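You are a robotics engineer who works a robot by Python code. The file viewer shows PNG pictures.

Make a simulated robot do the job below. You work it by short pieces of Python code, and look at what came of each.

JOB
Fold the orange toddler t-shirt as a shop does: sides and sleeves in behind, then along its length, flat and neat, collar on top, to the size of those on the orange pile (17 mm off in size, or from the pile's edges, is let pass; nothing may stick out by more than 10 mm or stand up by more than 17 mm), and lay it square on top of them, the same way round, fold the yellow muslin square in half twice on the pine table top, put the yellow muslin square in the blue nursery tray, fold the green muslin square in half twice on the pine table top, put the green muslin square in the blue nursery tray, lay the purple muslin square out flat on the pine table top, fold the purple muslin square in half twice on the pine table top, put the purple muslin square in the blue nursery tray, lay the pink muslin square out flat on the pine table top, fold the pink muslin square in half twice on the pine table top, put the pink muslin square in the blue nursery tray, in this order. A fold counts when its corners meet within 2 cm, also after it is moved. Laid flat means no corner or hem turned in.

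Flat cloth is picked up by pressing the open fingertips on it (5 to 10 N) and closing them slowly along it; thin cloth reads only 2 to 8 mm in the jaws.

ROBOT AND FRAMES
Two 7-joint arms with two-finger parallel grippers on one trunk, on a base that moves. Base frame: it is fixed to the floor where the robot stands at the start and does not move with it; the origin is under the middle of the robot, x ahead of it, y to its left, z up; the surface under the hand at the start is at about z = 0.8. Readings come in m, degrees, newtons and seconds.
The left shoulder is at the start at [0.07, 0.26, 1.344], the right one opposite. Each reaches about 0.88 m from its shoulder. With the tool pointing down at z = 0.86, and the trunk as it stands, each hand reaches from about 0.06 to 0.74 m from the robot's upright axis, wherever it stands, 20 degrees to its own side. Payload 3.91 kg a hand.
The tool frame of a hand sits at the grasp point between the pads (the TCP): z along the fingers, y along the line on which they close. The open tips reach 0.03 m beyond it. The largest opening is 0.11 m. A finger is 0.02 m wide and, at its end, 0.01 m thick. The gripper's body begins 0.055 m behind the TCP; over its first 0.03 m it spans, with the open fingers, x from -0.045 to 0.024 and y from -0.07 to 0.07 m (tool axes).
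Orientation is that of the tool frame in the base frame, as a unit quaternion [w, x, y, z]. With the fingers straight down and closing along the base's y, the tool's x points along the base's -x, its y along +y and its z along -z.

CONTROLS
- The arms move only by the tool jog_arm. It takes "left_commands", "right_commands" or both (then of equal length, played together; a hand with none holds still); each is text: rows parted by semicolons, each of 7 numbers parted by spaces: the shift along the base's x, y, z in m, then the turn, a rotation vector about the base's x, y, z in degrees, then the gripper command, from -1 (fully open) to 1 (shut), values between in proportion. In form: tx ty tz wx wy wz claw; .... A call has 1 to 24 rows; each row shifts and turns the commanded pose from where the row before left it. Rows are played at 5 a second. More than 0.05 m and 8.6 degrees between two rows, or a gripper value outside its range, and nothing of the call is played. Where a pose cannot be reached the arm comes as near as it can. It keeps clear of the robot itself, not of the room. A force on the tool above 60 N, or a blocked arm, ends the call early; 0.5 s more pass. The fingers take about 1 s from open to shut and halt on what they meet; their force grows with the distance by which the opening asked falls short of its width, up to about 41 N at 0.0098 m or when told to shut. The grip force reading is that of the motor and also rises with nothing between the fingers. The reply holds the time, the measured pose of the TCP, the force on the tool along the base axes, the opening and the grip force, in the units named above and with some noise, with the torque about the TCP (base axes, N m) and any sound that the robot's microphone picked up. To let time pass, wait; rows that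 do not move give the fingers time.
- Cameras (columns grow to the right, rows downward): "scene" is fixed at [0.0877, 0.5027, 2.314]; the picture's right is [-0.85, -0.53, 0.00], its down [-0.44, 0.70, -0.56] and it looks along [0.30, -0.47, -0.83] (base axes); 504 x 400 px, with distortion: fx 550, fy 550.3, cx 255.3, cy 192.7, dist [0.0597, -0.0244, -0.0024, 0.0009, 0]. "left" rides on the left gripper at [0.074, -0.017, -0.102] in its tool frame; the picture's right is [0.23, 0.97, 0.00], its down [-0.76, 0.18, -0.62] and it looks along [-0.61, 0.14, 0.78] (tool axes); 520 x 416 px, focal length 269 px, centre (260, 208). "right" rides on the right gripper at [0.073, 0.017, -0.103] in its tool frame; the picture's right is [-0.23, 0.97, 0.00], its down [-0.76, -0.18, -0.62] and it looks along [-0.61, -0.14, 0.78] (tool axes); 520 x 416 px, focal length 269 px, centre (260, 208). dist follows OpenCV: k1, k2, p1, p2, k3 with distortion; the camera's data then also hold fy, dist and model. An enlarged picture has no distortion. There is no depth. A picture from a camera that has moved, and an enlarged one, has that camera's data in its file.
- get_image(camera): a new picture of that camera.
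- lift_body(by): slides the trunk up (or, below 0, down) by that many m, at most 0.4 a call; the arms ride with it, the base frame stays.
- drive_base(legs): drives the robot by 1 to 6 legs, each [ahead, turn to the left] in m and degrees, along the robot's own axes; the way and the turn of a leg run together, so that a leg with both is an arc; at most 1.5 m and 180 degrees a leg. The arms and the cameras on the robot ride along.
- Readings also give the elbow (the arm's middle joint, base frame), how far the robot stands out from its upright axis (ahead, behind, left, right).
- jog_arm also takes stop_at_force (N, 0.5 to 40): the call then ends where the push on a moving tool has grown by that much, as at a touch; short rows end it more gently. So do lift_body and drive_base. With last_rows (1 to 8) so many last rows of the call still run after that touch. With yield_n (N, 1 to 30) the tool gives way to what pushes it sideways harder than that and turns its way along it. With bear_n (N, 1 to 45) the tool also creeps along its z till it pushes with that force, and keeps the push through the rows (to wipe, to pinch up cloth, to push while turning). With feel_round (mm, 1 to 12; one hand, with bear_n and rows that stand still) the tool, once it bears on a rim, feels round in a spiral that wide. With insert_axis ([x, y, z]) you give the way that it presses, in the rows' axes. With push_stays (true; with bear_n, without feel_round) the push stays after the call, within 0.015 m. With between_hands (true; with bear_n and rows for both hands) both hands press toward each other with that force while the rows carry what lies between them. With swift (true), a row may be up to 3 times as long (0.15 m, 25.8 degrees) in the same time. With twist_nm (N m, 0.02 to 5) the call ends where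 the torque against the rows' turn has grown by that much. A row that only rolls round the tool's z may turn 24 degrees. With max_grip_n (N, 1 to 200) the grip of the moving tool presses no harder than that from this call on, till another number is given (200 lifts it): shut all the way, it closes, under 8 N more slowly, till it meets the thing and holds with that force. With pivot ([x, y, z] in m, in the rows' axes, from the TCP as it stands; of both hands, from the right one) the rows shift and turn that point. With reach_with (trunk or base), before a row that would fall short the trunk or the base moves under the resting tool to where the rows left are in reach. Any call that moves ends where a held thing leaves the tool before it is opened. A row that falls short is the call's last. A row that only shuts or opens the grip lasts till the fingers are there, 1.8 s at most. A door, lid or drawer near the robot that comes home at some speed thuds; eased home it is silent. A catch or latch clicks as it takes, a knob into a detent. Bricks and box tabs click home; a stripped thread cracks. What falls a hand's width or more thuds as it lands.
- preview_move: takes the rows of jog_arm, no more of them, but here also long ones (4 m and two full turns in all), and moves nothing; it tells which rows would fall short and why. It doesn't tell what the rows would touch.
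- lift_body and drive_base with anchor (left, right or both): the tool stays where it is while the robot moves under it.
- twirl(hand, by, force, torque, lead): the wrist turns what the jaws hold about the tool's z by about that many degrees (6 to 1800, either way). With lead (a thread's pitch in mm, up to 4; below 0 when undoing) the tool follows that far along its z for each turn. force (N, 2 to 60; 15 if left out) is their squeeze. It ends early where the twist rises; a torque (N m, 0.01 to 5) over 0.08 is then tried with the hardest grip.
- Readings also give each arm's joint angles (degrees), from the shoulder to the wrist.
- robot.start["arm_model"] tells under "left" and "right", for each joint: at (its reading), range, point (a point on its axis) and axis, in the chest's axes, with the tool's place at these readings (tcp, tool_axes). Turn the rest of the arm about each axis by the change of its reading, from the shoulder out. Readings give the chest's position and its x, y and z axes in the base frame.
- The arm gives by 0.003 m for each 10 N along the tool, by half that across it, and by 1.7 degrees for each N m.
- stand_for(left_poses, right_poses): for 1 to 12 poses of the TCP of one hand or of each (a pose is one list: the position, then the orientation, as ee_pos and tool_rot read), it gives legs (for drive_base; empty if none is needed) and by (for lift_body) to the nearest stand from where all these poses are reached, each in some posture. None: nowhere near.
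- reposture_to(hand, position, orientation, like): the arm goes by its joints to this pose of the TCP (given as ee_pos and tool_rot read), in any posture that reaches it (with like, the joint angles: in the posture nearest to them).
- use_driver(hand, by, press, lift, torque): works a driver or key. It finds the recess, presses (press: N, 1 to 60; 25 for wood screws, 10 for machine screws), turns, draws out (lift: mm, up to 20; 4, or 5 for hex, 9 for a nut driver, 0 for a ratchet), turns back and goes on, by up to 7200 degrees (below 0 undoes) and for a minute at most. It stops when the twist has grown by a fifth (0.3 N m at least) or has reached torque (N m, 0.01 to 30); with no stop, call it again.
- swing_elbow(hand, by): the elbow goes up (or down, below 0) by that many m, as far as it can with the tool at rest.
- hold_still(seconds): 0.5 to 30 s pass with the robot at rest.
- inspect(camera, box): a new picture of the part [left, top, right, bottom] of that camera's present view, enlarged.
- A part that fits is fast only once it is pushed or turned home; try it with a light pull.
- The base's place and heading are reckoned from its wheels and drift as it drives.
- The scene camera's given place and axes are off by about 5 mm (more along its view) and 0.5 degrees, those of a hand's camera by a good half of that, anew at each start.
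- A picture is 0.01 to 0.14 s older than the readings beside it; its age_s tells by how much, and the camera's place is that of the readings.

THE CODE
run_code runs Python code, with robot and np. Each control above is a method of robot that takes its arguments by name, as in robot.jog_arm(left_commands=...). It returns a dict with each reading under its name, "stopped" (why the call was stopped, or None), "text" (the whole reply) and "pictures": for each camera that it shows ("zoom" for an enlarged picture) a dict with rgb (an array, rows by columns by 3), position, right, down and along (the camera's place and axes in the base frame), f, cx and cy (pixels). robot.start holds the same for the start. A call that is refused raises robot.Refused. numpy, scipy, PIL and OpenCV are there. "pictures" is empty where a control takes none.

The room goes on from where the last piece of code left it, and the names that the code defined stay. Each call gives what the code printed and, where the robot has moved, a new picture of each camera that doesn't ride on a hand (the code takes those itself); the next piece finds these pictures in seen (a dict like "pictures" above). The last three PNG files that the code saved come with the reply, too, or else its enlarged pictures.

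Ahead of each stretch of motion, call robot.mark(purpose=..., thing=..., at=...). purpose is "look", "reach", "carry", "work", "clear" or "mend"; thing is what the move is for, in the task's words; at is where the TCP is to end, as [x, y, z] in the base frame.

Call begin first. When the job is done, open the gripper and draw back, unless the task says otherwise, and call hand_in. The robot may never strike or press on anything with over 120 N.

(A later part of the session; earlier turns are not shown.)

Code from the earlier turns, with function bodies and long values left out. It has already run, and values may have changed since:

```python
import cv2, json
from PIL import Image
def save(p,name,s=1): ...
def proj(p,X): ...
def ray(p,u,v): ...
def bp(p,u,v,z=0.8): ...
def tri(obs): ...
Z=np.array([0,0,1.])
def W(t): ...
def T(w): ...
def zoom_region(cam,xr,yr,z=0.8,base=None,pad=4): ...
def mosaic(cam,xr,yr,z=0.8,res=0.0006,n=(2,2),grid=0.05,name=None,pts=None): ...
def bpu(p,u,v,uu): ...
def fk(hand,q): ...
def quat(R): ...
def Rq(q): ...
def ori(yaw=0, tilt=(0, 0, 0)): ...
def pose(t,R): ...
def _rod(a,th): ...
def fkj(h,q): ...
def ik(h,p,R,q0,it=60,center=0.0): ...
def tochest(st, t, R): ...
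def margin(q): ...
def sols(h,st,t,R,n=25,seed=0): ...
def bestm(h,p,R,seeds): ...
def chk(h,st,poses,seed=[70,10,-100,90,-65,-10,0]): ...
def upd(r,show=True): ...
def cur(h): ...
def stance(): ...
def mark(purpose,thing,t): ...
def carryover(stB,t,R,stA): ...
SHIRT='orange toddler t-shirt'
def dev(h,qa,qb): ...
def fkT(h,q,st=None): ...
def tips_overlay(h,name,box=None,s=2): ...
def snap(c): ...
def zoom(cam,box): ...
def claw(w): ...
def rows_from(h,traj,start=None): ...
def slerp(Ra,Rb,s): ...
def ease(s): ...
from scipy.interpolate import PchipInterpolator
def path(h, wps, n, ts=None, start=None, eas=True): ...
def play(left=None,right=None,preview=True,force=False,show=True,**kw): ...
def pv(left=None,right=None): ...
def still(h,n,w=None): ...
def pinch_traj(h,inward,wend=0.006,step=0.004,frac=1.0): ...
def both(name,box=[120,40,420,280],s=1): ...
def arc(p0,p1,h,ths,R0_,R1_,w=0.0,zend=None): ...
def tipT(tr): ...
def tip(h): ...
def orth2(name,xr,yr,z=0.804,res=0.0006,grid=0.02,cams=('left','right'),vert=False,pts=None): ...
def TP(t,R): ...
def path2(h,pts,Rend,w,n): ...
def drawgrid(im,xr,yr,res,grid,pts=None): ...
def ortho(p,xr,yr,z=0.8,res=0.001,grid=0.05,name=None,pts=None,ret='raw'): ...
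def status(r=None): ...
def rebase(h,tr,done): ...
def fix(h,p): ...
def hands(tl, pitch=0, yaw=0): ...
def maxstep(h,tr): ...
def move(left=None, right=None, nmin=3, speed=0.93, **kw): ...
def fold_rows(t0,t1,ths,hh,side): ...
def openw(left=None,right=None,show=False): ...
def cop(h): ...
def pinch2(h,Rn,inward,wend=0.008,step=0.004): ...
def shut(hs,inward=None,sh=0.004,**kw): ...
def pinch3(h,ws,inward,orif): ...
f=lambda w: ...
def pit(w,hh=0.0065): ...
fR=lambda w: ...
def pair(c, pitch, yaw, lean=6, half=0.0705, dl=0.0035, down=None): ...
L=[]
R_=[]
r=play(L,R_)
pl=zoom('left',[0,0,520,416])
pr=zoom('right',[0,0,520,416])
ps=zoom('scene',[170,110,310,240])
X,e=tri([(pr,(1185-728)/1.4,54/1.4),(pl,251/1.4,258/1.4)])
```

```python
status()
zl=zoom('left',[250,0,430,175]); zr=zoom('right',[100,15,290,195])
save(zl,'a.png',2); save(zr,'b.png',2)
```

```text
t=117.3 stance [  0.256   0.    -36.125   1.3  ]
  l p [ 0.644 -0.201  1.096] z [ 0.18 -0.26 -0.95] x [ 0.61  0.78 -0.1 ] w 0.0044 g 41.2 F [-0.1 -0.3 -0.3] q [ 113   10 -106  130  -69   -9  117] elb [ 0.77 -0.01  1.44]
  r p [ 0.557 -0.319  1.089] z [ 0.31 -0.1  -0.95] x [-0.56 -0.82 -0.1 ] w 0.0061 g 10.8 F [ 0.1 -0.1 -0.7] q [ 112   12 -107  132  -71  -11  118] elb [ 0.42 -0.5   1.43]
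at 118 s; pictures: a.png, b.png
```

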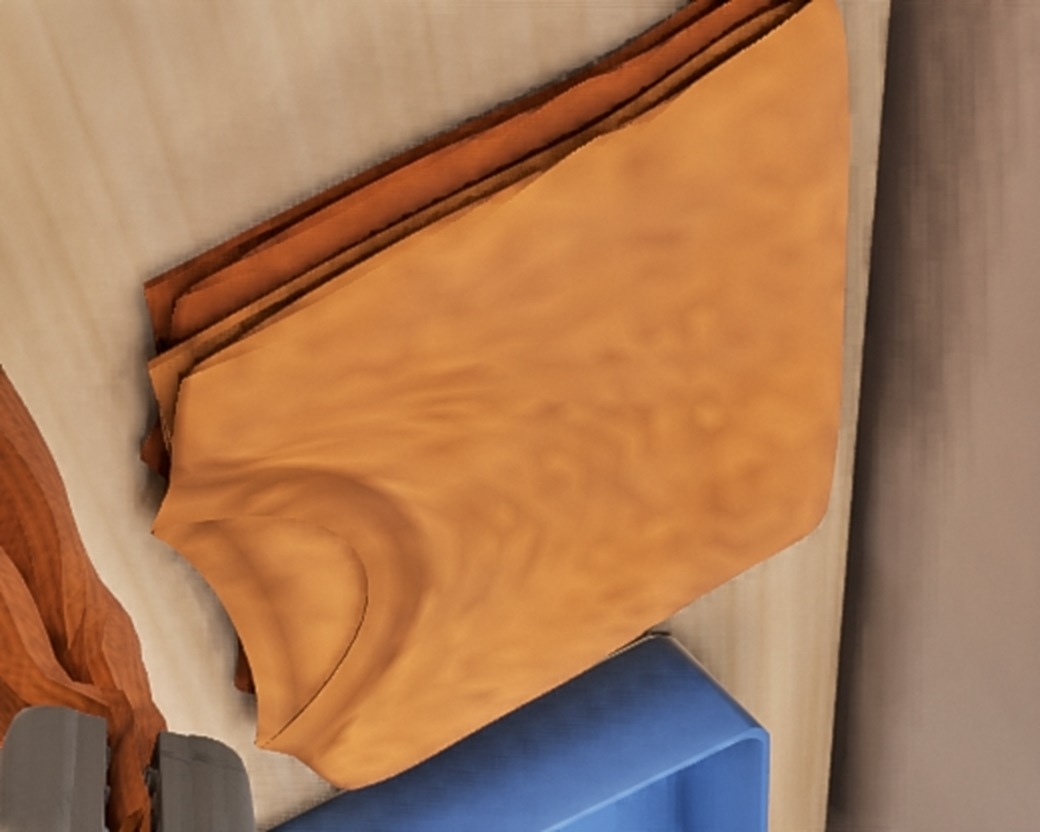

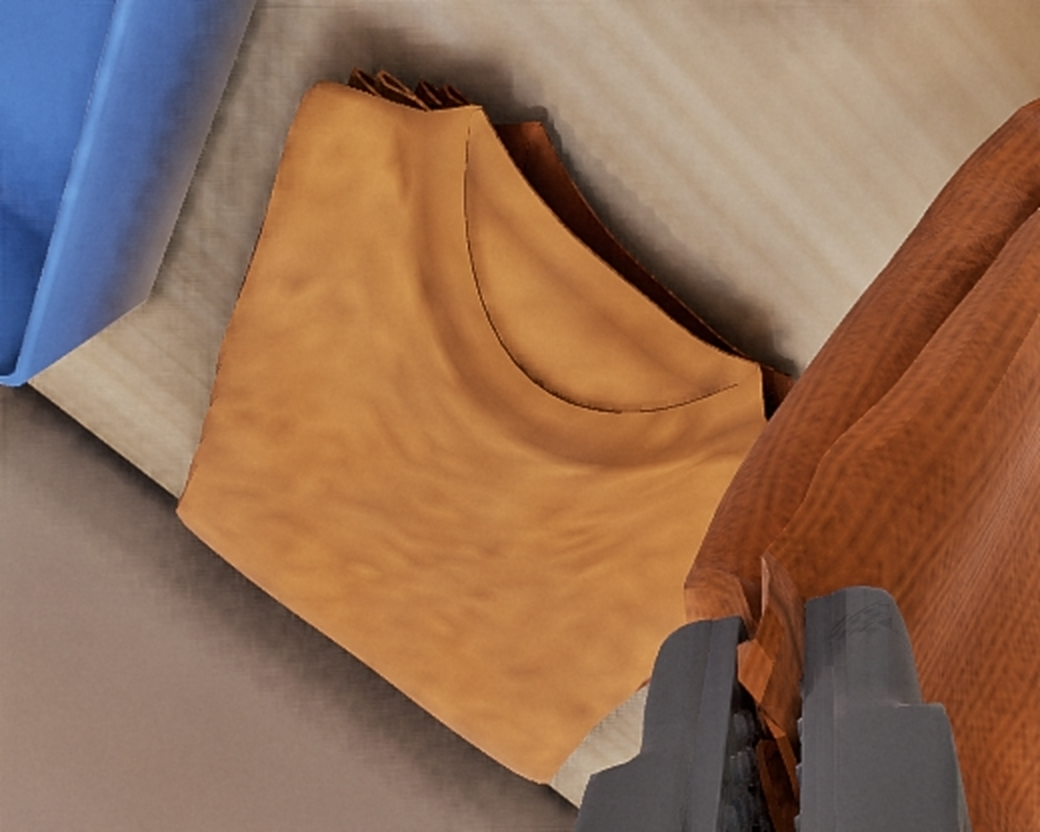

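```python
for nm,a,b in [('collar L',(153,531),(761,365)),('collar R',(256,744),(481,106)),('shoulder R',(350,788),(316,86)),('far R',(815,532),(179,512)),('neck',(367,590),(545,390))]:
    X,e=tri([(zl,a[0]/2,a[1]/2),(zr,b[0]/2,b[1]/2)]); print(nm,T(X).round(4),e)
print('bottom hem corner',T(bp(zl,145/2,283/2,0.802)),'table back edge',T(bp(zl,889/2,10/2,0.8)),T(bp(zl,826/2,820/2,0.8)),T(bp(zr,30/2,382/2,0.8)),T(bp(zr,580/2,806/2,0.8)))
a=ortho(zl,(0.64,0.96),(-0.52,-0.24),z=0.835,res=0.0004,grid=0.02,ret='im'); b=ortho(zr,(0.64,0.96),(-0.52,-0.24),z=0.835,res=0.0004,grid=0.02,ret='im')
Image.fromarray(np.hstack([a,b])).save('a.png')
```

```text
collar L [ 0.68  -0.334  0.828] [0.0011, 0.0011]
collar R [ 0.682 -0.433  0.828] [0.0017, 0.0017]
shoulder R [ 0.708 -0.469  0.836] [0.0025, 0.0025]
far R [ 0.891 -0.458  0.839] [0.0013, 0.0013]
neck [ 0.732 -0.379  0.843] [0.0013, 0.0013]
bottom hem corner [ 0.707 -0.279  0.802] table back edge [ 0.932 -0.319  0.8  ] [ 0.927 -0.684  0.8  ] [ 0.933 -0.538  0.8  ] [ 0.934 -0.264  0.8  ]
at 118 s; pictures: a.png
```

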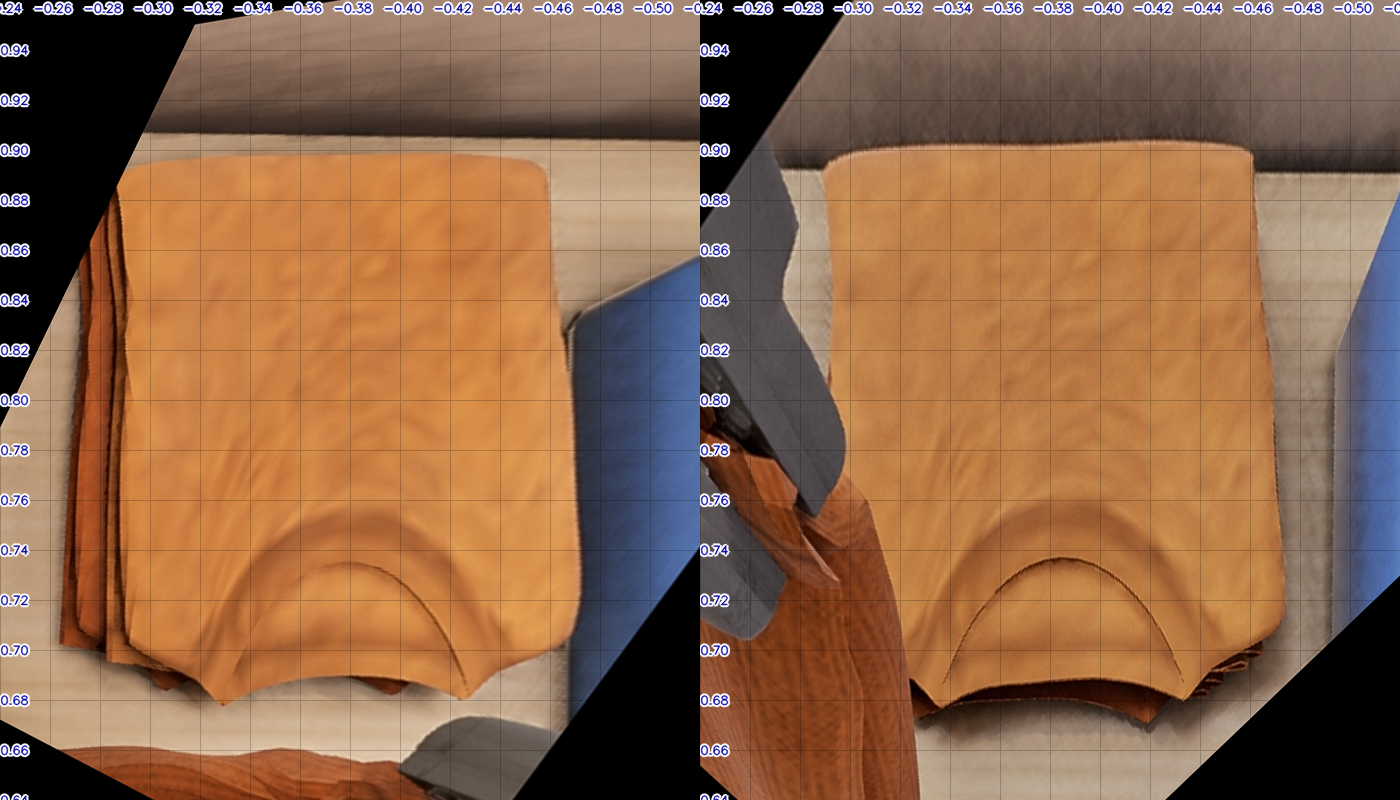

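```python
def pairpath(keys,n,ts=None):
    # keys: rows of (u,v,z,pitch,yaw,dl,elev) ; smooth interpolation
    K=np.array(keys,float)
    if ts is None:
        dd=np.linalg.norm(np.diff(K[:,:3],axis=0),axis=1)+1e-4; ts=np.r_[0,np.cumsum(dd)/dd.sum()]
    f=PchipInterpolator(ts,K); L=[];R_=[]
    for i in range(1,n+1):
        k=f(ease(i/n)); a=np.radians(k[6]); y=np.radians(k[4])
        e=np.array([np.cos(a)*np.cos(y),np.cos(a)*np.sin(y),np.sin(a)])
        l,rr=pair(k[:3],k[3],k[4],dl=k[5],down=e); L.append(l);R_.append(rr)
    return L,R_
c0=(tip('left')+tip('right'))/2; print(c0)
L,R_=pairpath([[*c0,18,-36.3,0.0035,90],[0.74,-0.345,1.066,28,-14,0.008,90],[0.86,-0.374,1.06,38,0,0.011,90],[0.895,-0.375,1.045,40,1,0.011,90]],14)
mark('carry',SHIRT,L[-1][0])
r=play(L,R_)
if r:
    zl=snap('left'); zr=snap('right'); save(zl,'a.png',2); save(zr,'b.png',2)
```

```text
[ 0.608 -0.265  1.064]
t=121.1 stance [  0.257   0.001 -36.133   1.3  ]
  l p [ 0.875 -0.301  1.079] z [ 0.64 -0.1  -0.76] x [ 0.05  1.   -0.08] w 0.0044 g 41.5 F [ 0.  -0.1 -0.3] q [ 107   -1 -125   79  -71  -15  115] elb [ 0.74 -0.07  1.39]
  r p [ 0.877 -0.448  1.057] z [ 0.64  0.11 -0.76] x [ 0.08 -0.99 -0.08] w 0.0061 g 10.4 F [ 0.1 -0.1 -0.4] q [  92    3 -112   49  -34   11   19] elb [ 0.47 -0.46  1.31]
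at 121 s; pictures: scene, a.png, b.png
```

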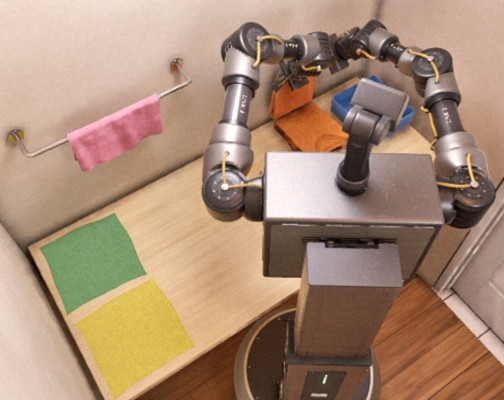

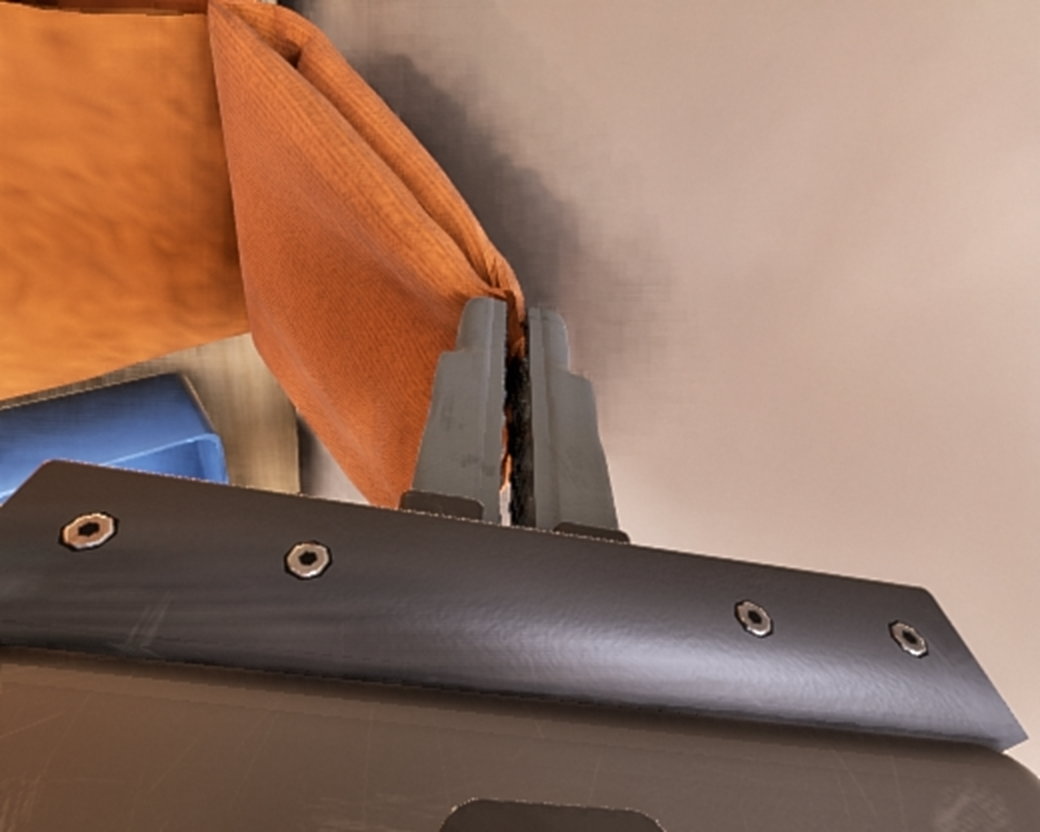

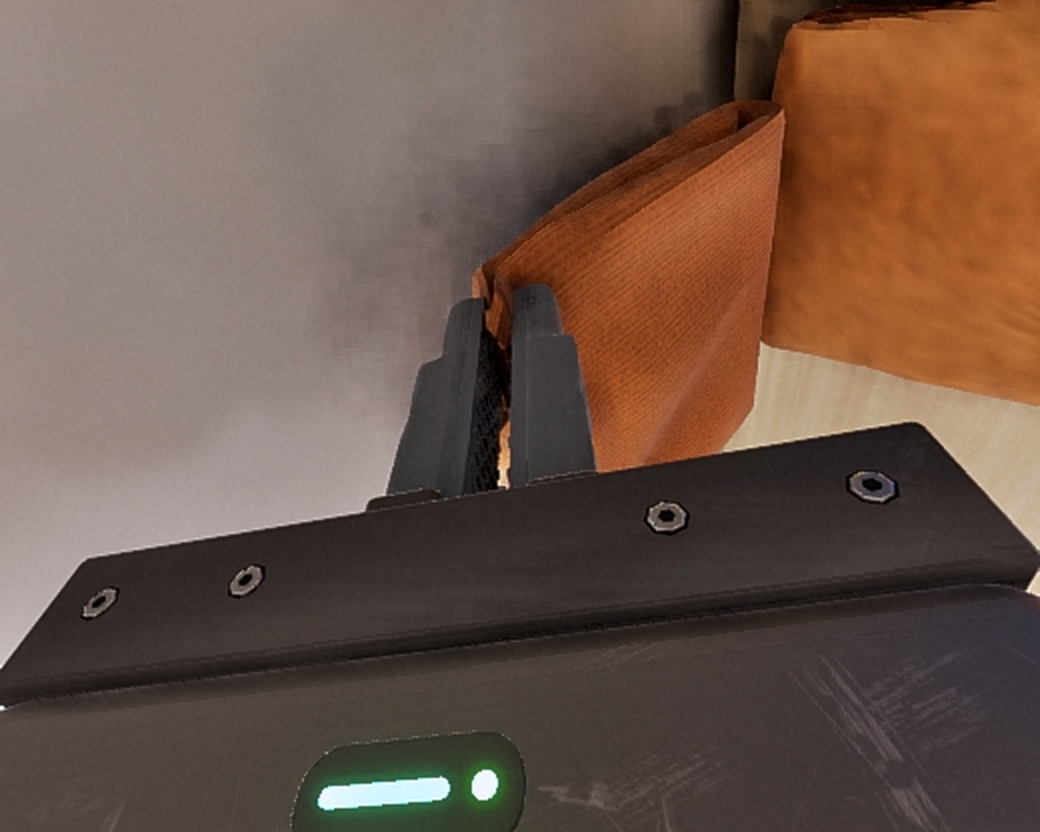

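```python
X,e=tri([(zl,208/2,6/2),(zr,753/2,405/2)]); print('bottom left near',T(X),e)
X,e=tri([(zl,253/2,338/2),(zr,784/2,112/2)]); print('bottom right near',T(X),e)
print(tip('left'),tip('right'))
ps=zoom('scene',[255,50,365,160]); save(ps,'a.png',2)
```

```text
bottom left near [ 0.881 -0.275  0.874] [0.0011, 0.0011]
bottom right near [ 0.884 -0.439  0.867] [0.0015, 0.0015]
[ 0.894 -0.304  1.056] [ 0.896 -0.445  1.034]
at 121 s; pictures: a.png
```

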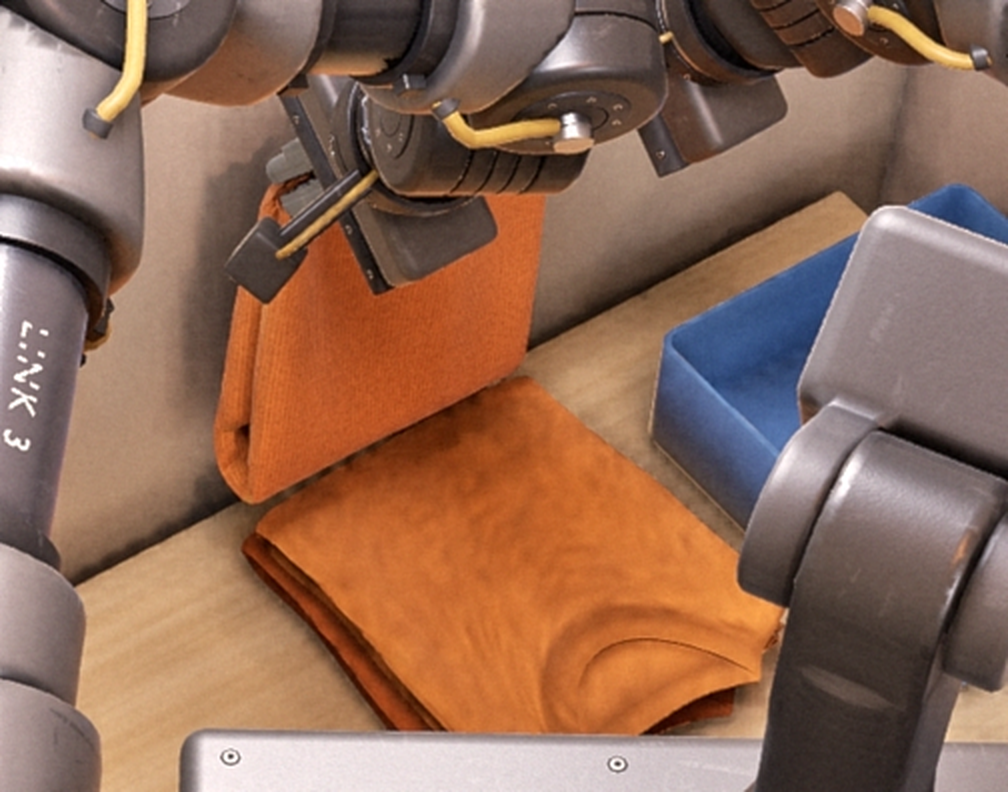

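```python
c0=(tip('left')+tip('right'))/2
keys=[[*c0,40,1,0.011,90],[0.896,-0.382,1.028,40,1,0.007,90],[0.888,-0.382,1.017,40,1,0.007,88]]
for el in (72,56,40,26,15):
    a=np.radians(el); keys.append([0.888-0.169*np.cos(a),-0.381,0.847+0.169*np.sin(a),40,1,0.007,180-el])
keys[2][6]=92
L,R_=pairpath(keys,16,ts=[0,0.14,0.24,0.40,0.56,0.72,0.87,1])
mark('carry',SHIRT,L[-1][0])
r=play(L,R_)
if r:
    zl=snap('left'); zr=snap('right'); both('a.png',[0,0,520,416])
    orth2('b.png',(0.64,0.96),(-0.52,-0.24),z=0.85,res=0.0006,cams=('left','right','scene'))
    ps=zoom('scene',[255,70,365,170]); save(ps,'c.png',2); print(tip('left'),tip('right'))
```

```text
t=125.0 stance [  0.256   0.001 -36.133   1.301]
  l p [ 0.697 -0.308  0.916] z [ 0.64 -0.09 -0.76] x [ 0.05  1.   -0.08] w 0.0042 g 41.2 F [0.2 0.2 0.1] q [  90  -22 -132   81  -78  -24  144] elb [ 0.65 -0.16  1.28]
  r p [ 0.713 -0.456  0.911] z [ 0.63  0.12 -0.76] x [ 0.09 -0.99 -0.08] w 0.0061 g 10.4 F [ 0.2 -0.  -0.5] q [  81   26 -116   86  -20  -13   14] elb [ 0.36 -0.57  1.23]
[ 0.716 -0.311  0.893] [ 0.732 -0.452  0.888]
at 125 s; pictures: scene, a.png, b.png, c.png
```

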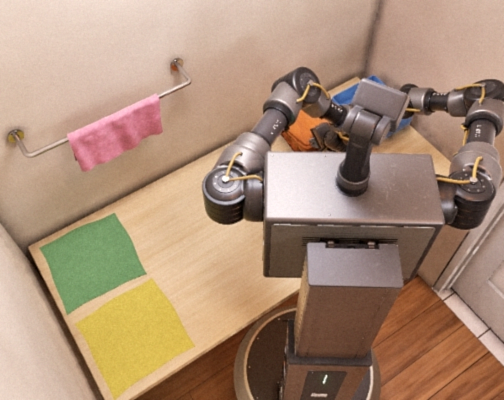

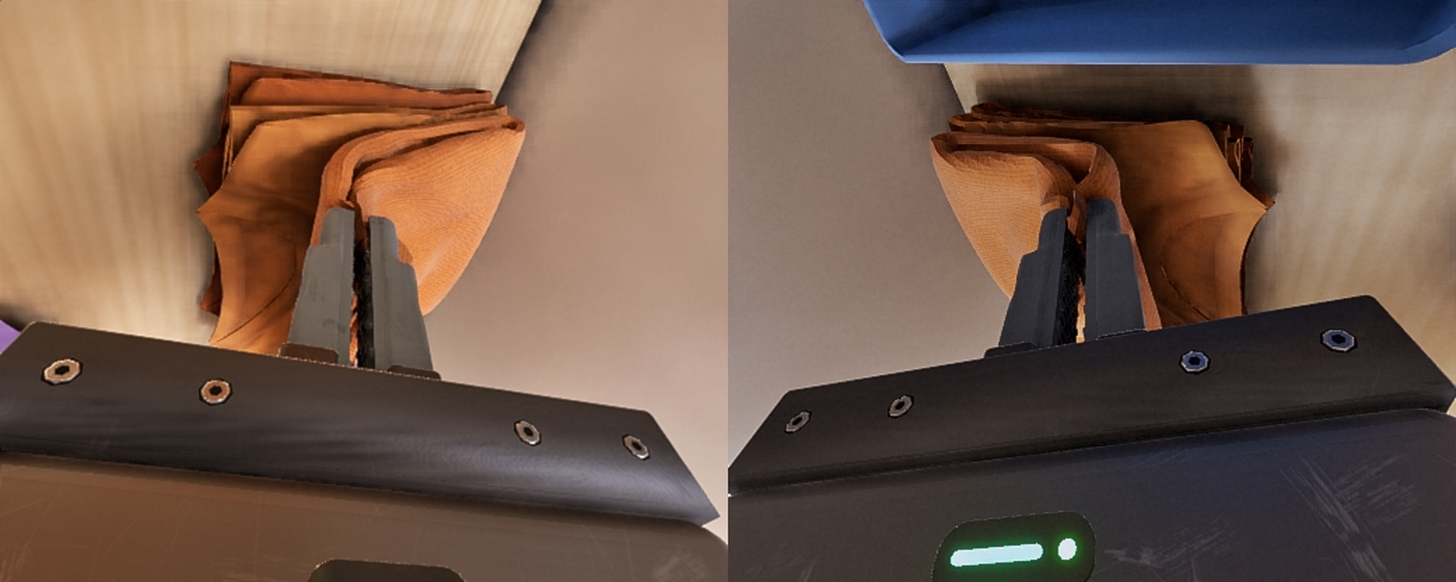

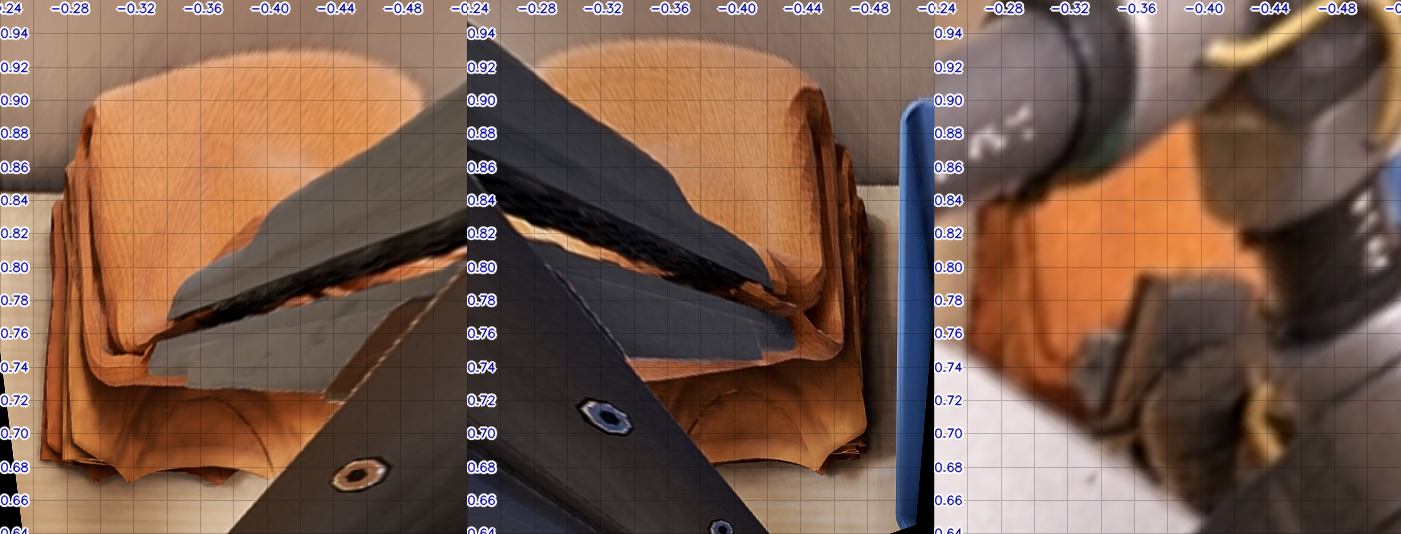

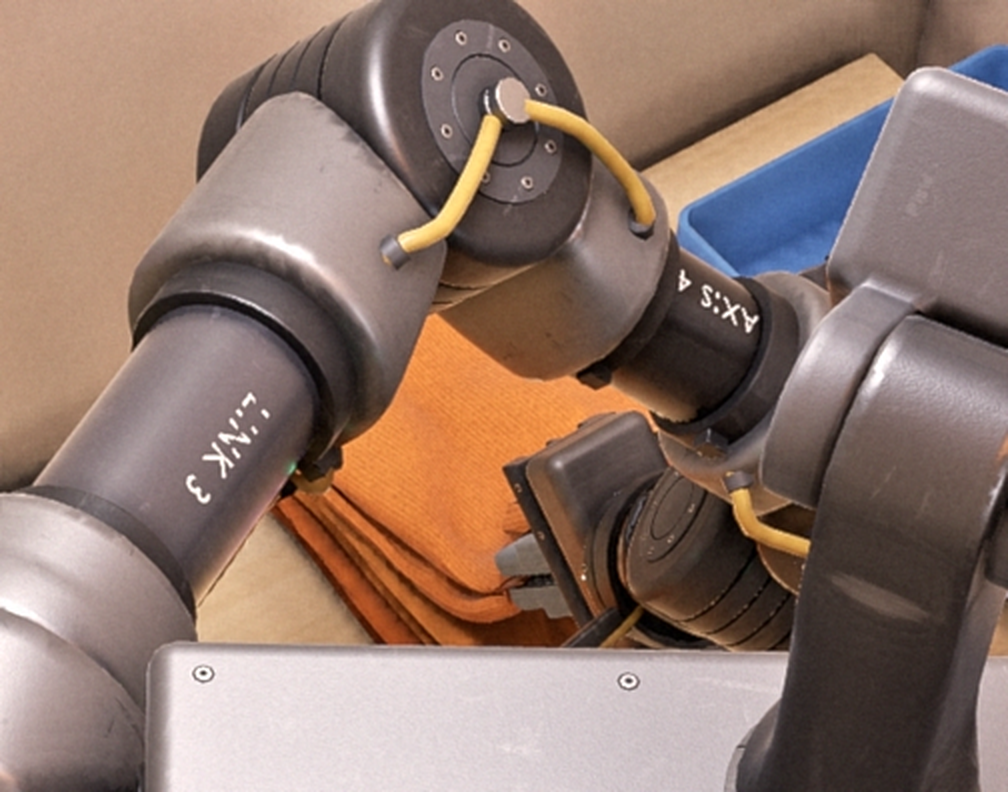

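```python
zl=zoom('left',[200,30,400,190]); zr=zoom('right',[120,40,320,200]); save(zl,'a.png',2); save(zr,'b.png',2)
def overlay(p,polys,name,s=2):
    im=np.array(Image.fromarray(p['rgb']).resize((p['rgb'].shape[1]*s,p['rgb'].shape[0]*s),Image.LANCZOS))
    for poly,col in polys:
        uv=(proj(p,W(poly))+0.5)*s-0.5
        cv2.polylines(im,[uv.round().astype(np.int32)],False,col,1,cv2.LINE_AA)
        for q in uv: cv2.circle(im,tuple(q.round().astype(int)),3,col,-1)
    Image.fromarray(im).save(name)
overlay(zl,[([[u,-0.289,0.848] for u in (0.92,0.90,0.88,0.80,0.72,0.70)],(0,255,0)),([[u,-0.289,0.832] for u in (0.92,0.90,0.88,0.80,0.72,0.70)],(0,0,255))],'a.png')
overlay(zr,[([[u,-0.461-(0.9-u)*0.055,0.848] for u in (0.92,0.90,0.88,0.80,0.72,0.70)],(0,255,0)),([[u,-0.461-(0.9-u)*0.055,0.832] for u in (0.92,0.90,0.88,0.80,0.72,0.70)],(0,0,255))],'b.png')
```

```text
at 125 s; pictures: a.png, b.png
```

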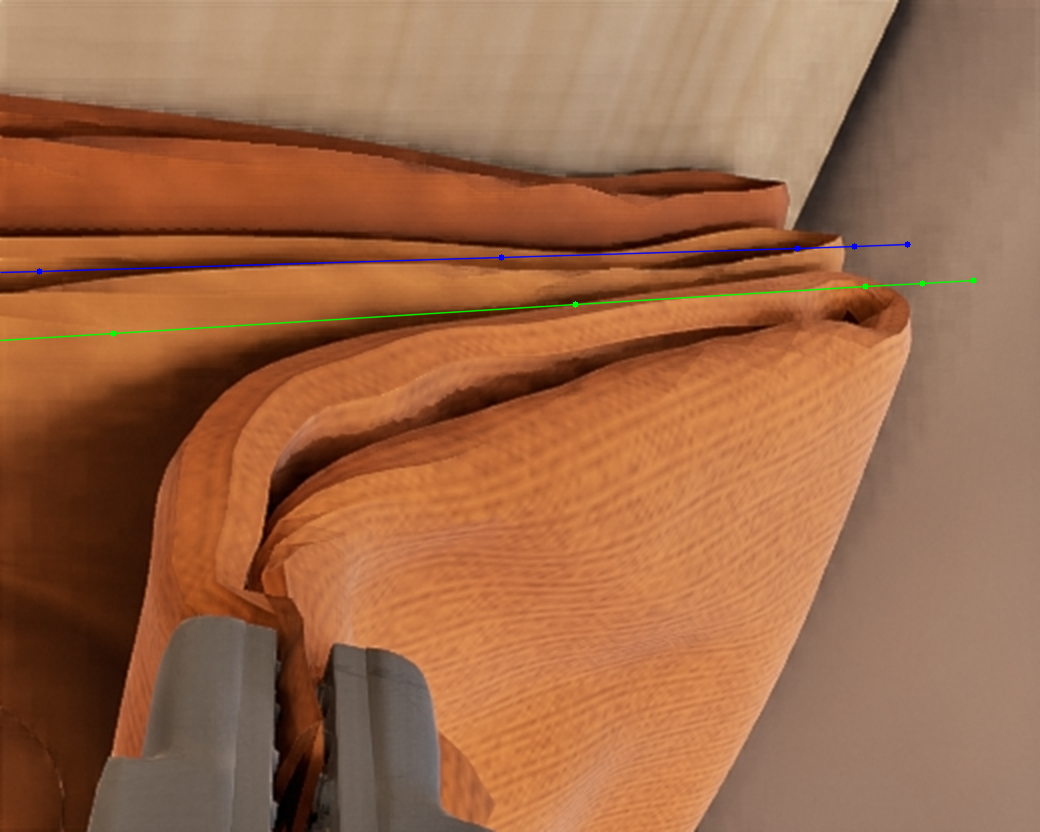

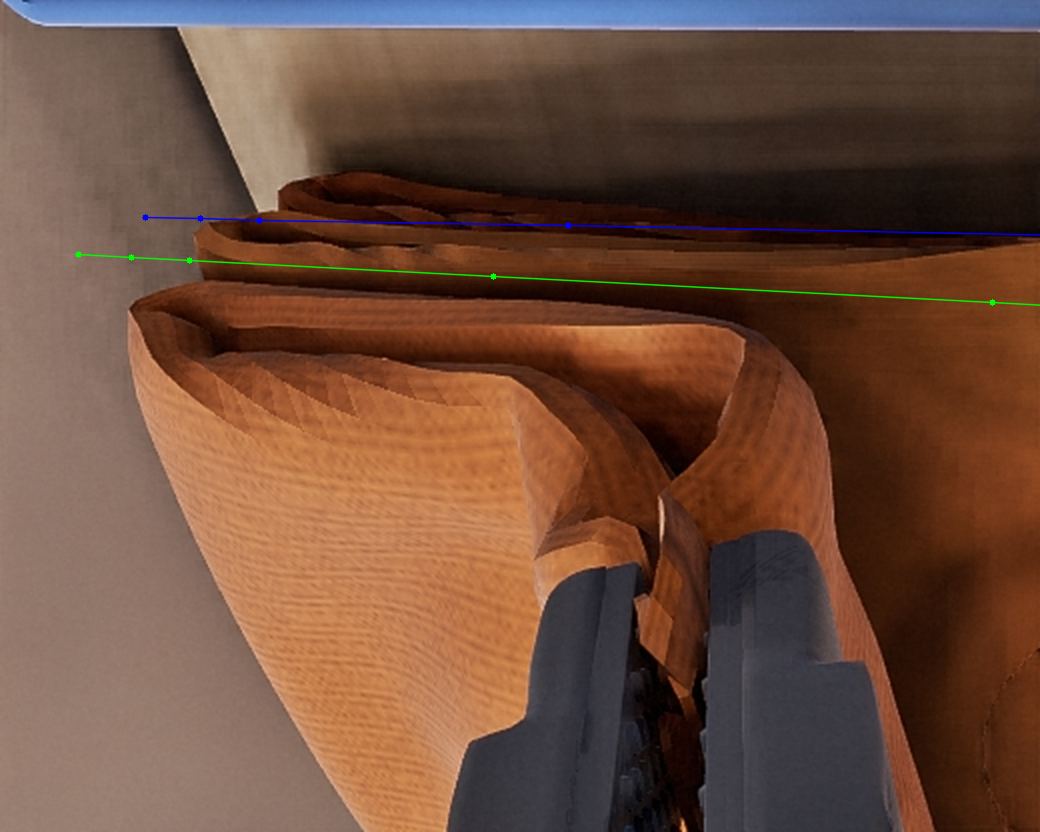

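```python
RL,RR=hands(6,38,1)
mark('carry',SHIRT,TP([0.707,-0.312,0.859],RL))
r=move([(TP([0.709,-0.312,0.875],RL),RL,0),(TP([0.706,-0.312,0.859],RL),RL,0)],[(TP([0.725,-0.454,0.873],RR),RR,0),(TP([0.722,-0.454,0.859],RR),RR,0)],nmin=4)
if r:
    both('a.png',[120,30,420,270])
```

```text
t=126.5 stance [  0.256   0.001 -36.133   1.3  ]
  l p [ 0.687 -0.308  0.883] z [ 0.62 -0.09 -0.78] x [ 0.05  1.   -0.08] w 0.0044 g 41.4 F [ 0.2 -0.4  1.5] q [  84  -20 -129   76  -78  -28  140] elb [ 0.65 -0.16  1.24]
  r p [ 0.704 -0.457  0.883] z [ 0.61  0.12 -0.78] x [ 0.08 -0.99 -0.08] w 0.0061 g 10.8 F [-0.   0.3  0.1] q [  80   25 -118   83  -18  -12   14] elb [ 0.36 -0.56  1.22]
at 126 s; pictures: scene, a.png
```

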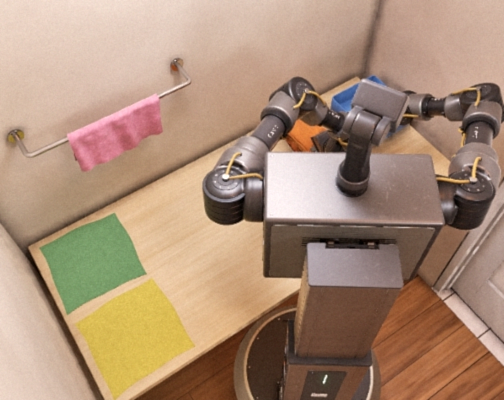

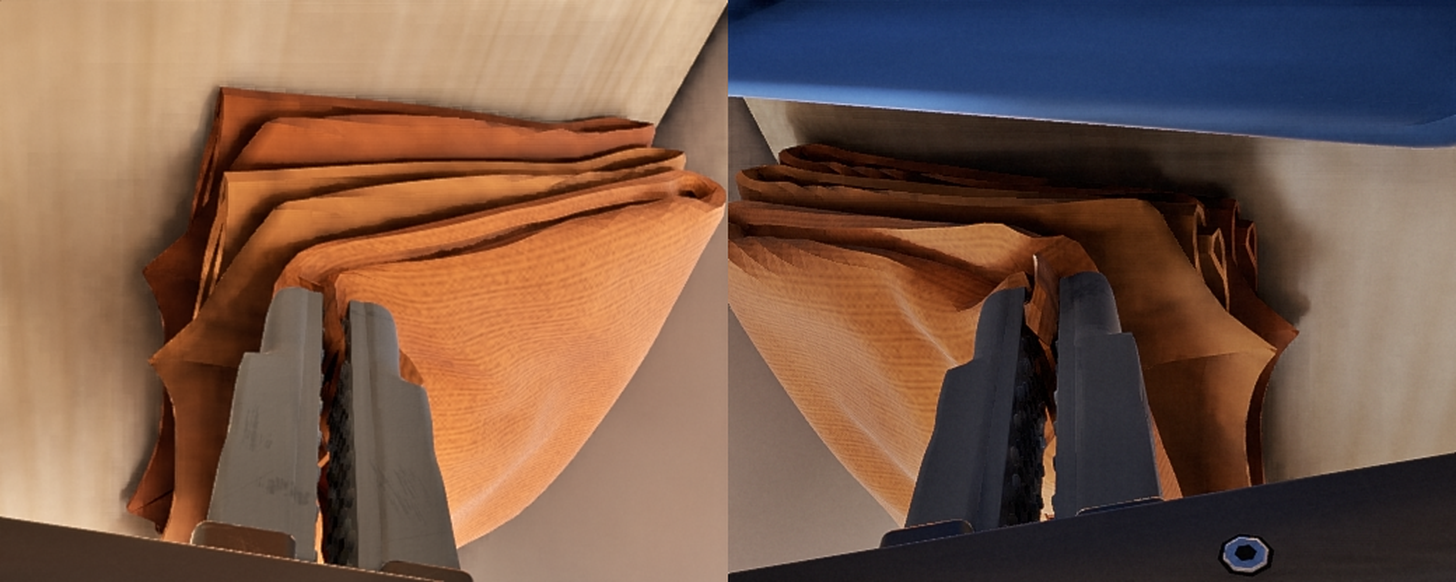

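```python
mark('clear',SHIRT,TP([0.675,-0.312,0.885],RL))
tl,tr_=tip('left'),tip('right')
L=[(TP(tl+[0,0,0.004],RL),RL,0.018)]*4; R_=[(TP(tr_+[0,0,0.003],RR),RR,0.018)]*4
r=play(L,R_)
both('a.png',[120,30,420,270])
```

```text
* left_mean force : [0.21, 0.18, -0.03]
  * right_mean force : [0.05, 0.0, -0.26]
t=127.4 stance [  0.256   0.001 -36.125   1.3  ]
  l p [ 0.688 -0.309  0.886] z [ 0.61 -0.09 -0.79] x [ 0.05  1.   -0.08] w 0.0182 g 0.0 F [ 0.1  0.2 -0.1] q [  84  -20 -129   77  -78  -27  140] elb [ 0.65 -0.16  1.25]
  r p [ 0.704 -0.458  0.886] z [ 0.61  0.12 -0.78] x [ 0.08 -0.99 -0.08] w 0.0181 g 0.0 F [ 0.1  0.1 -0.4] q [  80   25 -118   84  -18  -12   14] elb [ 0.36 -0.56  1.22]
at 127 s; pictures: scene, a.png
```

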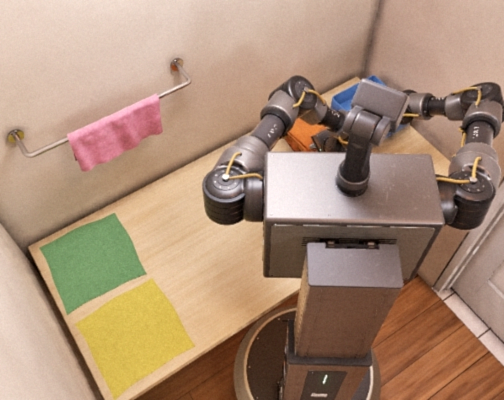

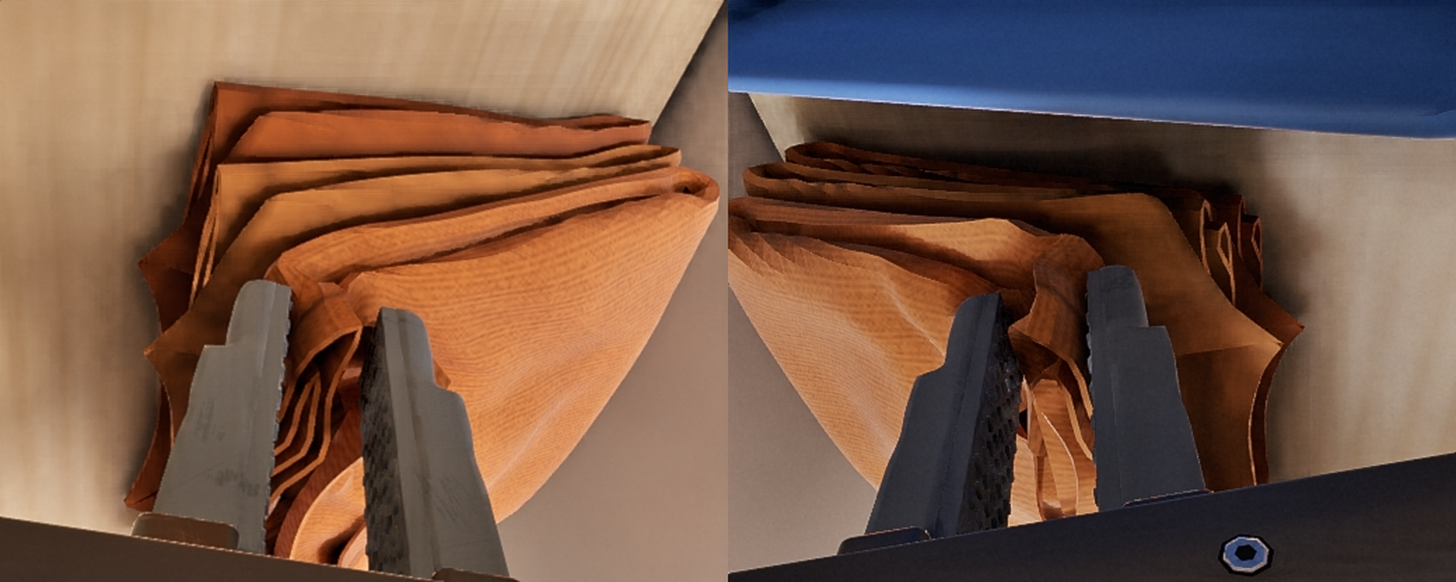

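```python
R1L,R1R=hands(6,26,1); R2L,R2R=hands(6,14,1)
L=path('left',[(TP([0.688,-0.311,0.863],R1L),R1L,0.018),(TP([0.668,-0.309,0.864],R2L),R2L,0.018)],6)
R_=path('right',[(TP([0.698,-0.454,0.863],R1R),R1R,0.018),(TP([0.672,-0.454,0.864],R2R),R2R,0.018)],6)
r=play(L,R_)
if r: both('a.png',[120,30,420,270])
```

```text
t=132.7 stance [  0.256   0.001 -36.133   1.3  ]
  l p [ 0.661 -0.306  0.893] z [ 0.24 -0.1  -0.97] x [ 0.01  0.99 -0.11] w 0.0182 g 0.1 F [ 0.2 -0.  -0.2] q [  86   -8 -117   84  -67  -16  129] elb [ 0.72 -0.11  1.26]
  r p [ 0.665 -0.457  0.893] z [ 0.23  0.11 -0.97] x [ 0.04 -0.99 -0.1 ] w 0.0181 g 0.1 F [ 0.4 -0.2 -0.4] q [  87   18 -119   78  -45    3   26] elb [ 0.4  -0.54  1.27]
at 133 s; pictures: scene, a.png
```

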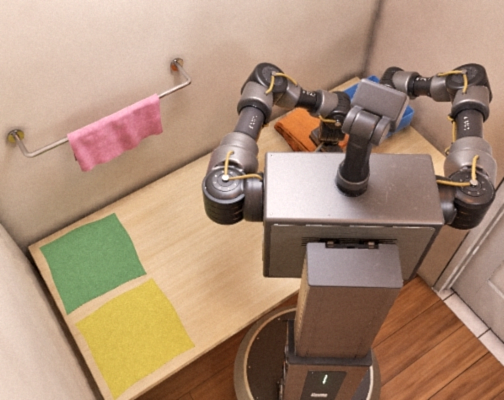

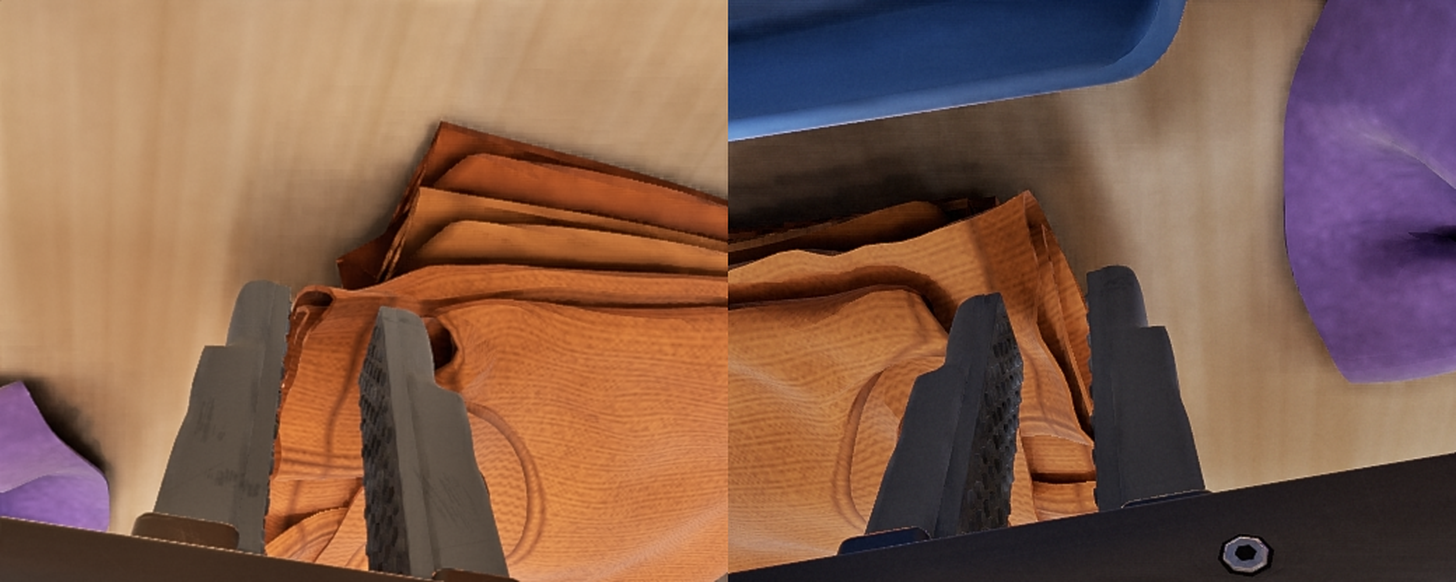

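```python
RL,RR=hands(4,8,1)
mark('clear',SHIRT,TP([0.73,-0.29,0.96],RL))
r=move([(TP([0.668,-0.305,0.90],R2L),R2L,None),(TP([0.73,-0.29,0.97],RL),RL,None)],[(TP([0.672,-0.457,0.90],R2R),R2R,None),(TP([0.73,-0.47,0.97],RR),RR,None)],nmin=6)
if r:
    zl=snap('left'); zr=snap('right'); save(zl,'a.png',2); save(zr,'b.png',2)
    orth2('c.png',(0.62,0.94),(-0.52,-0.24),z=0.85,res=0.0004,cams=('left','right'))
```

```text
t=134.5 stance [  0.256   0.001 -36.133   1.302]
  l p [ 0.726 -0.288  0.999] z [ 0.15 -0.07 -0.99] x [-0.01  1.   -0.07] w 0.0182 g 0.0 F [-0.2  0.4  0. ] q [  97    3 -111   87  -71   -1  122] elb [ 0.76 -0.06  1.34]
  r p [ 0.726 -0.472  1.   ] z [ 0.14  0.07 -0.99] x [ 0.03 -1.   -0.07] w 0.0181 g 0.2 F [-0.3  0.1 -0.3] q [  97    6 -121   61  -57   21   23] elb [ 0.46 -0.48  1.34]
at 134 s; pictures: scene, a.png, b.png, c.png
```

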